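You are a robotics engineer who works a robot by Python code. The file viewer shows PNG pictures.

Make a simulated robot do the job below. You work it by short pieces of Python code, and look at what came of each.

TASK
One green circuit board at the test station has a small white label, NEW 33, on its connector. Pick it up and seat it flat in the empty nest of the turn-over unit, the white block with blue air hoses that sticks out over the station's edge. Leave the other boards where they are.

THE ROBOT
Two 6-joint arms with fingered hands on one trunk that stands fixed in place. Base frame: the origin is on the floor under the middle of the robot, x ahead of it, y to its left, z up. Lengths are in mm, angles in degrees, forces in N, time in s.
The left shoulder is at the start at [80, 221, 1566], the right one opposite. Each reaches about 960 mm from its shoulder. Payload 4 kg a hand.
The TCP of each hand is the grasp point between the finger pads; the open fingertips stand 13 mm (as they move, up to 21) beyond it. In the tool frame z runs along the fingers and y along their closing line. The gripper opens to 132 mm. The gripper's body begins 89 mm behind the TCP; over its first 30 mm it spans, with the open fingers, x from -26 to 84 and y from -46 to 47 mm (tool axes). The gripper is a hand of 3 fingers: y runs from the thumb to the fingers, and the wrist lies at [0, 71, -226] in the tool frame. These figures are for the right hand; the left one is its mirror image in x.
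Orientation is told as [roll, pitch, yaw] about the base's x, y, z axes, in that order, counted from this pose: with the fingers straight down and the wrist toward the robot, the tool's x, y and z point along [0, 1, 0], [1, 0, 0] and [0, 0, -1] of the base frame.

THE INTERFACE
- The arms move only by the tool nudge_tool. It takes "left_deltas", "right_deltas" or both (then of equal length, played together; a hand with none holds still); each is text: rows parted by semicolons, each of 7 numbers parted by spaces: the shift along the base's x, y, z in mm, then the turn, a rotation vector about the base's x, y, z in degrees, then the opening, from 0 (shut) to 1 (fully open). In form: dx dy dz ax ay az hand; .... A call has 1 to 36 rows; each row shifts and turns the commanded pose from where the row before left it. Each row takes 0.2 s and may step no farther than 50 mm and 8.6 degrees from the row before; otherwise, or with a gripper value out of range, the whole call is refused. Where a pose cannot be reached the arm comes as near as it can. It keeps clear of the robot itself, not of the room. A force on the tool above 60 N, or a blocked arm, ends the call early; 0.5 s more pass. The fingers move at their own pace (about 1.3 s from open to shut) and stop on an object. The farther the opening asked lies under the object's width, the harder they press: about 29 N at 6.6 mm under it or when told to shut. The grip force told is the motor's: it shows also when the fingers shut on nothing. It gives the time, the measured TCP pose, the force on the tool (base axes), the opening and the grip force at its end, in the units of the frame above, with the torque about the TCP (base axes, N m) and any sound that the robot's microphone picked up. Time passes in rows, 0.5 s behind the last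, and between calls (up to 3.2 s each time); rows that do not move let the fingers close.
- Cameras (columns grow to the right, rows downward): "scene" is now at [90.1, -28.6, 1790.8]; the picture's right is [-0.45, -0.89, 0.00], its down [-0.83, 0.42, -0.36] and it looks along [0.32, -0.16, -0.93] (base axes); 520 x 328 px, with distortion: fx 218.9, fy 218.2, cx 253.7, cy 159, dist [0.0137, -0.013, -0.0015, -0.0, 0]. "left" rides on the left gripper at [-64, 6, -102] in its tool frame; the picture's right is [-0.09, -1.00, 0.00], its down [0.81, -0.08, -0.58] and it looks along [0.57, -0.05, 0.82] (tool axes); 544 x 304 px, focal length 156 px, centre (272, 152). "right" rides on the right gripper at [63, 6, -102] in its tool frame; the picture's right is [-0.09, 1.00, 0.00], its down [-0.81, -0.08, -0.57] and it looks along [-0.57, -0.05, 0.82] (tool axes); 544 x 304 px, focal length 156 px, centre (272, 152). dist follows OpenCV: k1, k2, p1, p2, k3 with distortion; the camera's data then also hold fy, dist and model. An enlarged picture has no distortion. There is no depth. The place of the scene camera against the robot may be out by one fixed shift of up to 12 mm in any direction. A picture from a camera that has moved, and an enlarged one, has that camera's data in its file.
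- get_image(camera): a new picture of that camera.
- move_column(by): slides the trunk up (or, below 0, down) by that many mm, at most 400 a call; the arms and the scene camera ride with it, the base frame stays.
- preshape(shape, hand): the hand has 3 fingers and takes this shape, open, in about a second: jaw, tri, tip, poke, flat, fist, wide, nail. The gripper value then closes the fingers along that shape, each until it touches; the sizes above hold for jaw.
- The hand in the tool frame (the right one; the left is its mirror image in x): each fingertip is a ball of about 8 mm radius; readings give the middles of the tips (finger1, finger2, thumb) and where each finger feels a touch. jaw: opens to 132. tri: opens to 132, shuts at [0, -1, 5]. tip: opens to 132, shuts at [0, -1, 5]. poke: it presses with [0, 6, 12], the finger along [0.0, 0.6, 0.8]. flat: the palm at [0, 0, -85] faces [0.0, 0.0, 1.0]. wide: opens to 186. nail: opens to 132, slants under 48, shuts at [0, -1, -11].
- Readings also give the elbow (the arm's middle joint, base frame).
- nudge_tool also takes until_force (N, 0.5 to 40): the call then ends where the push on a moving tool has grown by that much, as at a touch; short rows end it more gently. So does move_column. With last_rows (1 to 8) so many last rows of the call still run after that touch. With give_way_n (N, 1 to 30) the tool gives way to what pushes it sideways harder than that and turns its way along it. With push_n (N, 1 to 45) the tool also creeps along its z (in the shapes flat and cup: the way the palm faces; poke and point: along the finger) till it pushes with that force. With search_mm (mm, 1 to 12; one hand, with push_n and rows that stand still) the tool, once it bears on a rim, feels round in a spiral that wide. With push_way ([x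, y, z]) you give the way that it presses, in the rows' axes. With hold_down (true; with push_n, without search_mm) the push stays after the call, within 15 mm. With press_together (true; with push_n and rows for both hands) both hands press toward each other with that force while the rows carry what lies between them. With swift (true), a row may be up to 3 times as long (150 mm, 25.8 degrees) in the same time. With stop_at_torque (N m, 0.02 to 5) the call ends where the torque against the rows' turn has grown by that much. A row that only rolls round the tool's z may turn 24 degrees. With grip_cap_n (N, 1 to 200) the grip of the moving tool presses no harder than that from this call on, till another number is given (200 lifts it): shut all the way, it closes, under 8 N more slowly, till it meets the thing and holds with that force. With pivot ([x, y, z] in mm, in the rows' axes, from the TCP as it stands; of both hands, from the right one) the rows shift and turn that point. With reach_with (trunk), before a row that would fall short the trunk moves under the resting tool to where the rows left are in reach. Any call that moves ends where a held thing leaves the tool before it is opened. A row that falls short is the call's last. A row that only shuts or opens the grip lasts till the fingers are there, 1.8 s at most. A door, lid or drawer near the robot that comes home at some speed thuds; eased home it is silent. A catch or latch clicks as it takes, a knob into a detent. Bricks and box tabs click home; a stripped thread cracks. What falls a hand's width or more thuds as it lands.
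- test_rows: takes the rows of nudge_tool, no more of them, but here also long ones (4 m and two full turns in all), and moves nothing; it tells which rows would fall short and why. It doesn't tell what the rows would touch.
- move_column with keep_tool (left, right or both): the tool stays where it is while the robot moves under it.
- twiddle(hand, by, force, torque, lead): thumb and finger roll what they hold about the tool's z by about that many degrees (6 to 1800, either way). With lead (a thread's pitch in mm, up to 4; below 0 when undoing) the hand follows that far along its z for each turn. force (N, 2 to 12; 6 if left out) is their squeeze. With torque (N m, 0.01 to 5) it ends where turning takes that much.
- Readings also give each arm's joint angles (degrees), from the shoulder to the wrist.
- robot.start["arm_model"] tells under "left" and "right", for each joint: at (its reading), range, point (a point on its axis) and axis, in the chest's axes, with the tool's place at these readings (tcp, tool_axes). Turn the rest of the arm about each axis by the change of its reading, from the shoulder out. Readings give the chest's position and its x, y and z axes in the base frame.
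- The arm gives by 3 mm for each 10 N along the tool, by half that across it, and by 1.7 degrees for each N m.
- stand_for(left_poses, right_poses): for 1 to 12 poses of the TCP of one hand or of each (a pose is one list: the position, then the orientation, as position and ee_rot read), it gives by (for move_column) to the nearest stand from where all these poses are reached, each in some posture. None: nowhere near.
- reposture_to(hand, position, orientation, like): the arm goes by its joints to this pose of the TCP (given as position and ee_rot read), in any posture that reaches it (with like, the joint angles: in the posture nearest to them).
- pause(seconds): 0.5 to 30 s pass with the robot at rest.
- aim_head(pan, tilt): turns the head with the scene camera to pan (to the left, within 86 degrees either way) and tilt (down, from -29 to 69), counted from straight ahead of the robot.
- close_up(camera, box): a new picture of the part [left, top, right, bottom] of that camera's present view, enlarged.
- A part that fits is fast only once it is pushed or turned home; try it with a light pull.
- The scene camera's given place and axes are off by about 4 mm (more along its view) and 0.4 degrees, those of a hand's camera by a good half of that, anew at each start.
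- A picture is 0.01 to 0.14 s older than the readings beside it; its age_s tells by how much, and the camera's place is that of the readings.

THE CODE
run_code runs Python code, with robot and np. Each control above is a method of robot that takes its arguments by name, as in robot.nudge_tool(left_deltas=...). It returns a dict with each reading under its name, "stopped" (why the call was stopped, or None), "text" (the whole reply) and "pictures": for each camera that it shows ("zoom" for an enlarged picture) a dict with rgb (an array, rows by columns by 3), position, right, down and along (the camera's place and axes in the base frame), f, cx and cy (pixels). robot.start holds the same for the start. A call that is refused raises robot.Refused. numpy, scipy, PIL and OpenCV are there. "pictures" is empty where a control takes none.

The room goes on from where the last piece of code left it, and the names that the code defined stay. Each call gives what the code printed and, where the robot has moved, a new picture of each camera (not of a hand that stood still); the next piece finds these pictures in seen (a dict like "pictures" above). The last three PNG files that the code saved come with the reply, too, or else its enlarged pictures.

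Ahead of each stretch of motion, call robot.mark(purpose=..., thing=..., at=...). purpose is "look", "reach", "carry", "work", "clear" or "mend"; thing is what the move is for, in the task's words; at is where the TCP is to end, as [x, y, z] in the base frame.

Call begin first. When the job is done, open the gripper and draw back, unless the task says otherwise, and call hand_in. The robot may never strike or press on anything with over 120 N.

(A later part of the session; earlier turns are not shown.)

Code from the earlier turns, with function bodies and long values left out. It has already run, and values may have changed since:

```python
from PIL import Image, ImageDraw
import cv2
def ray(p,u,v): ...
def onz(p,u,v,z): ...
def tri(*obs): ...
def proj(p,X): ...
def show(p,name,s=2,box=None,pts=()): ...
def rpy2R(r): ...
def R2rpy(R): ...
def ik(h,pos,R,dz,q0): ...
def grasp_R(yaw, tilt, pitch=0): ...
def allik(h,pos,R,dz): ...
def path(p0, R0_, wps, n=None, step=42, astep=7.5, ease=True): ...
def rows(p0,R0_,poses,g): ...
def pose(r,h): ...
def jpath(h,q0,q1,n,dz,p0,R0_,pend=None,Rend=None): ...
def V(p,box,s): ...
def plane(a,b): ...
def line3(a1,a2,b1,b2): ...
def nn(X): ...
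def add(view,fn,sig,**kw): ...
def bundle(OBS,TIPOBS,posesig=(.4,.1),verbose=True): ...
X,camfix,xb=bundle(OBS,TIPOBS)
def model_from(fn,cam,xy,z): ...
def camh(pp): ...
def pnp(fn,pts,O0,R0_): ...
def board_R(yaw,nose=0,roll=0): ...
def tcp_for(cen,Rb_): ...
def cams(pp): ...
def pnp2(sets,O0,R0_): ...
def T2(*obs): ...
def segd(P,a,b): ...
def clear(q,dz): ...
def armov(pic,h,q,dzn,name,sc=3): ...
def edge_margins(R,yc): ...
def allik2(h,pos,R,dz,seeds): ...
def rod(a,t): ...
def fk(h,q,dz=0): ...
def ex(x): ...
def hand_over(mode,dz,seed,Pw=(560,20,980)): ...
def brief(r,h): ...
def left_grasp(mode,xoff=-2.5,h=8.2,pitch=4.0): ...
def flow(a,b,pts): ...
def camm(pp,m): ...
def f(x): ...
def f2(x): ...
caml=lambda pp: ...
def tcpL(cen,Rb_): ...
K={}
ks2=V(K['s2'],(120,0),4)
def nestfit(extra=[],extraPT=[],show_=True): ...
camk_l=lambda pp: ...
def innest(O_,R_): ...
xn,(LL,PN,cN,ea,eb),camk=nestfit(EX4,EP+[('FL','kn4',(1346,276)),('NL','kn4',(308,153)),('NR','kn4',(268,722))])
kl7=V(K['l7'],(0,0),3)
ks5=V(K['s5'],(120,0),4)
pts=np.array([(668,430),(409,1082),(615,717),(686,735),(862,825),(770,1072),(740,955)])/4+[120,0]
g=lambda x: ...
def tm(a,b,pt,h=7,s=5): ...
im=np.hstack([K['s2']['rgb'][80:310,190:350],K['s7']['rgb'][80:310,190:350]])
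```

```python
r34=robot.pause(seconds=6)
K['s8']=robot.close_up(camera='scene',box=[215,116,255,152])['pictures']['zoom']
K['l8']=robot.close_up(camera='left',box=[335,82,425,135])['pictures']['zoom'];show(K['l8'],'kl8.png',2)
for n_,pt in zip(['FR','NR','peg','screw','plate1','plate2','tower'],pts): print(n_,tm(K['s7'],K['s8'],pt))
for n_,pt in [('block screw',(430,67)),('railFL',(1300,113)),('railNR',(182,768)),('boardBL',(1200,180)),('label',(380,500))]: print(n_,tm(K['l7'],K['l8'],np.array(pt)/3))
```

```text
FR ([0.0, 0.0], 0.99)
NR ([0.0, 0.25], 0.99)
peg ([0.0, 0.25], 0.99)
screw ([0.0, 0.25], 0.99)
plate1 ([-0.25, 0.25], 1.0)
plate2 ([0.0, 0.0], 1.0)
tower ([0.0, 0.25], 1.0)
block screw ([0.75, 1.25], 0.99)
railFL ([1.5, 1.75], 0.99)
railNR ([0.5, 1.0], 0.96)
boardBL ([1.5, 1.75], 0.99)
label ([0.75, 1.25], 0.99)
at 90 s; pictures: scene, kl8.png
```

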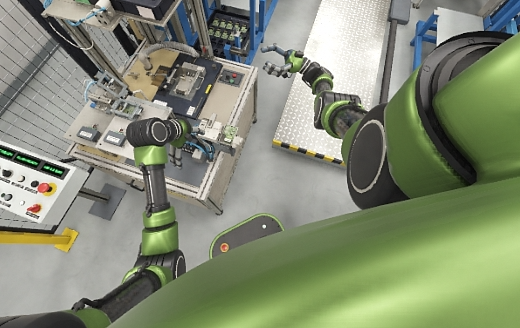

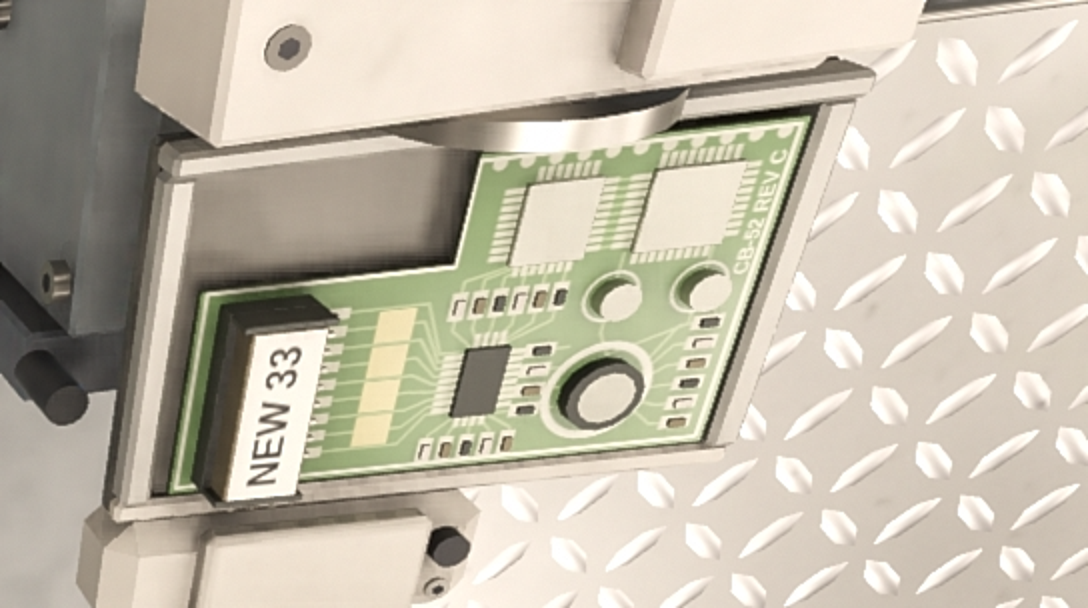

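Request:
hand_in()

```text
Handed in.
```

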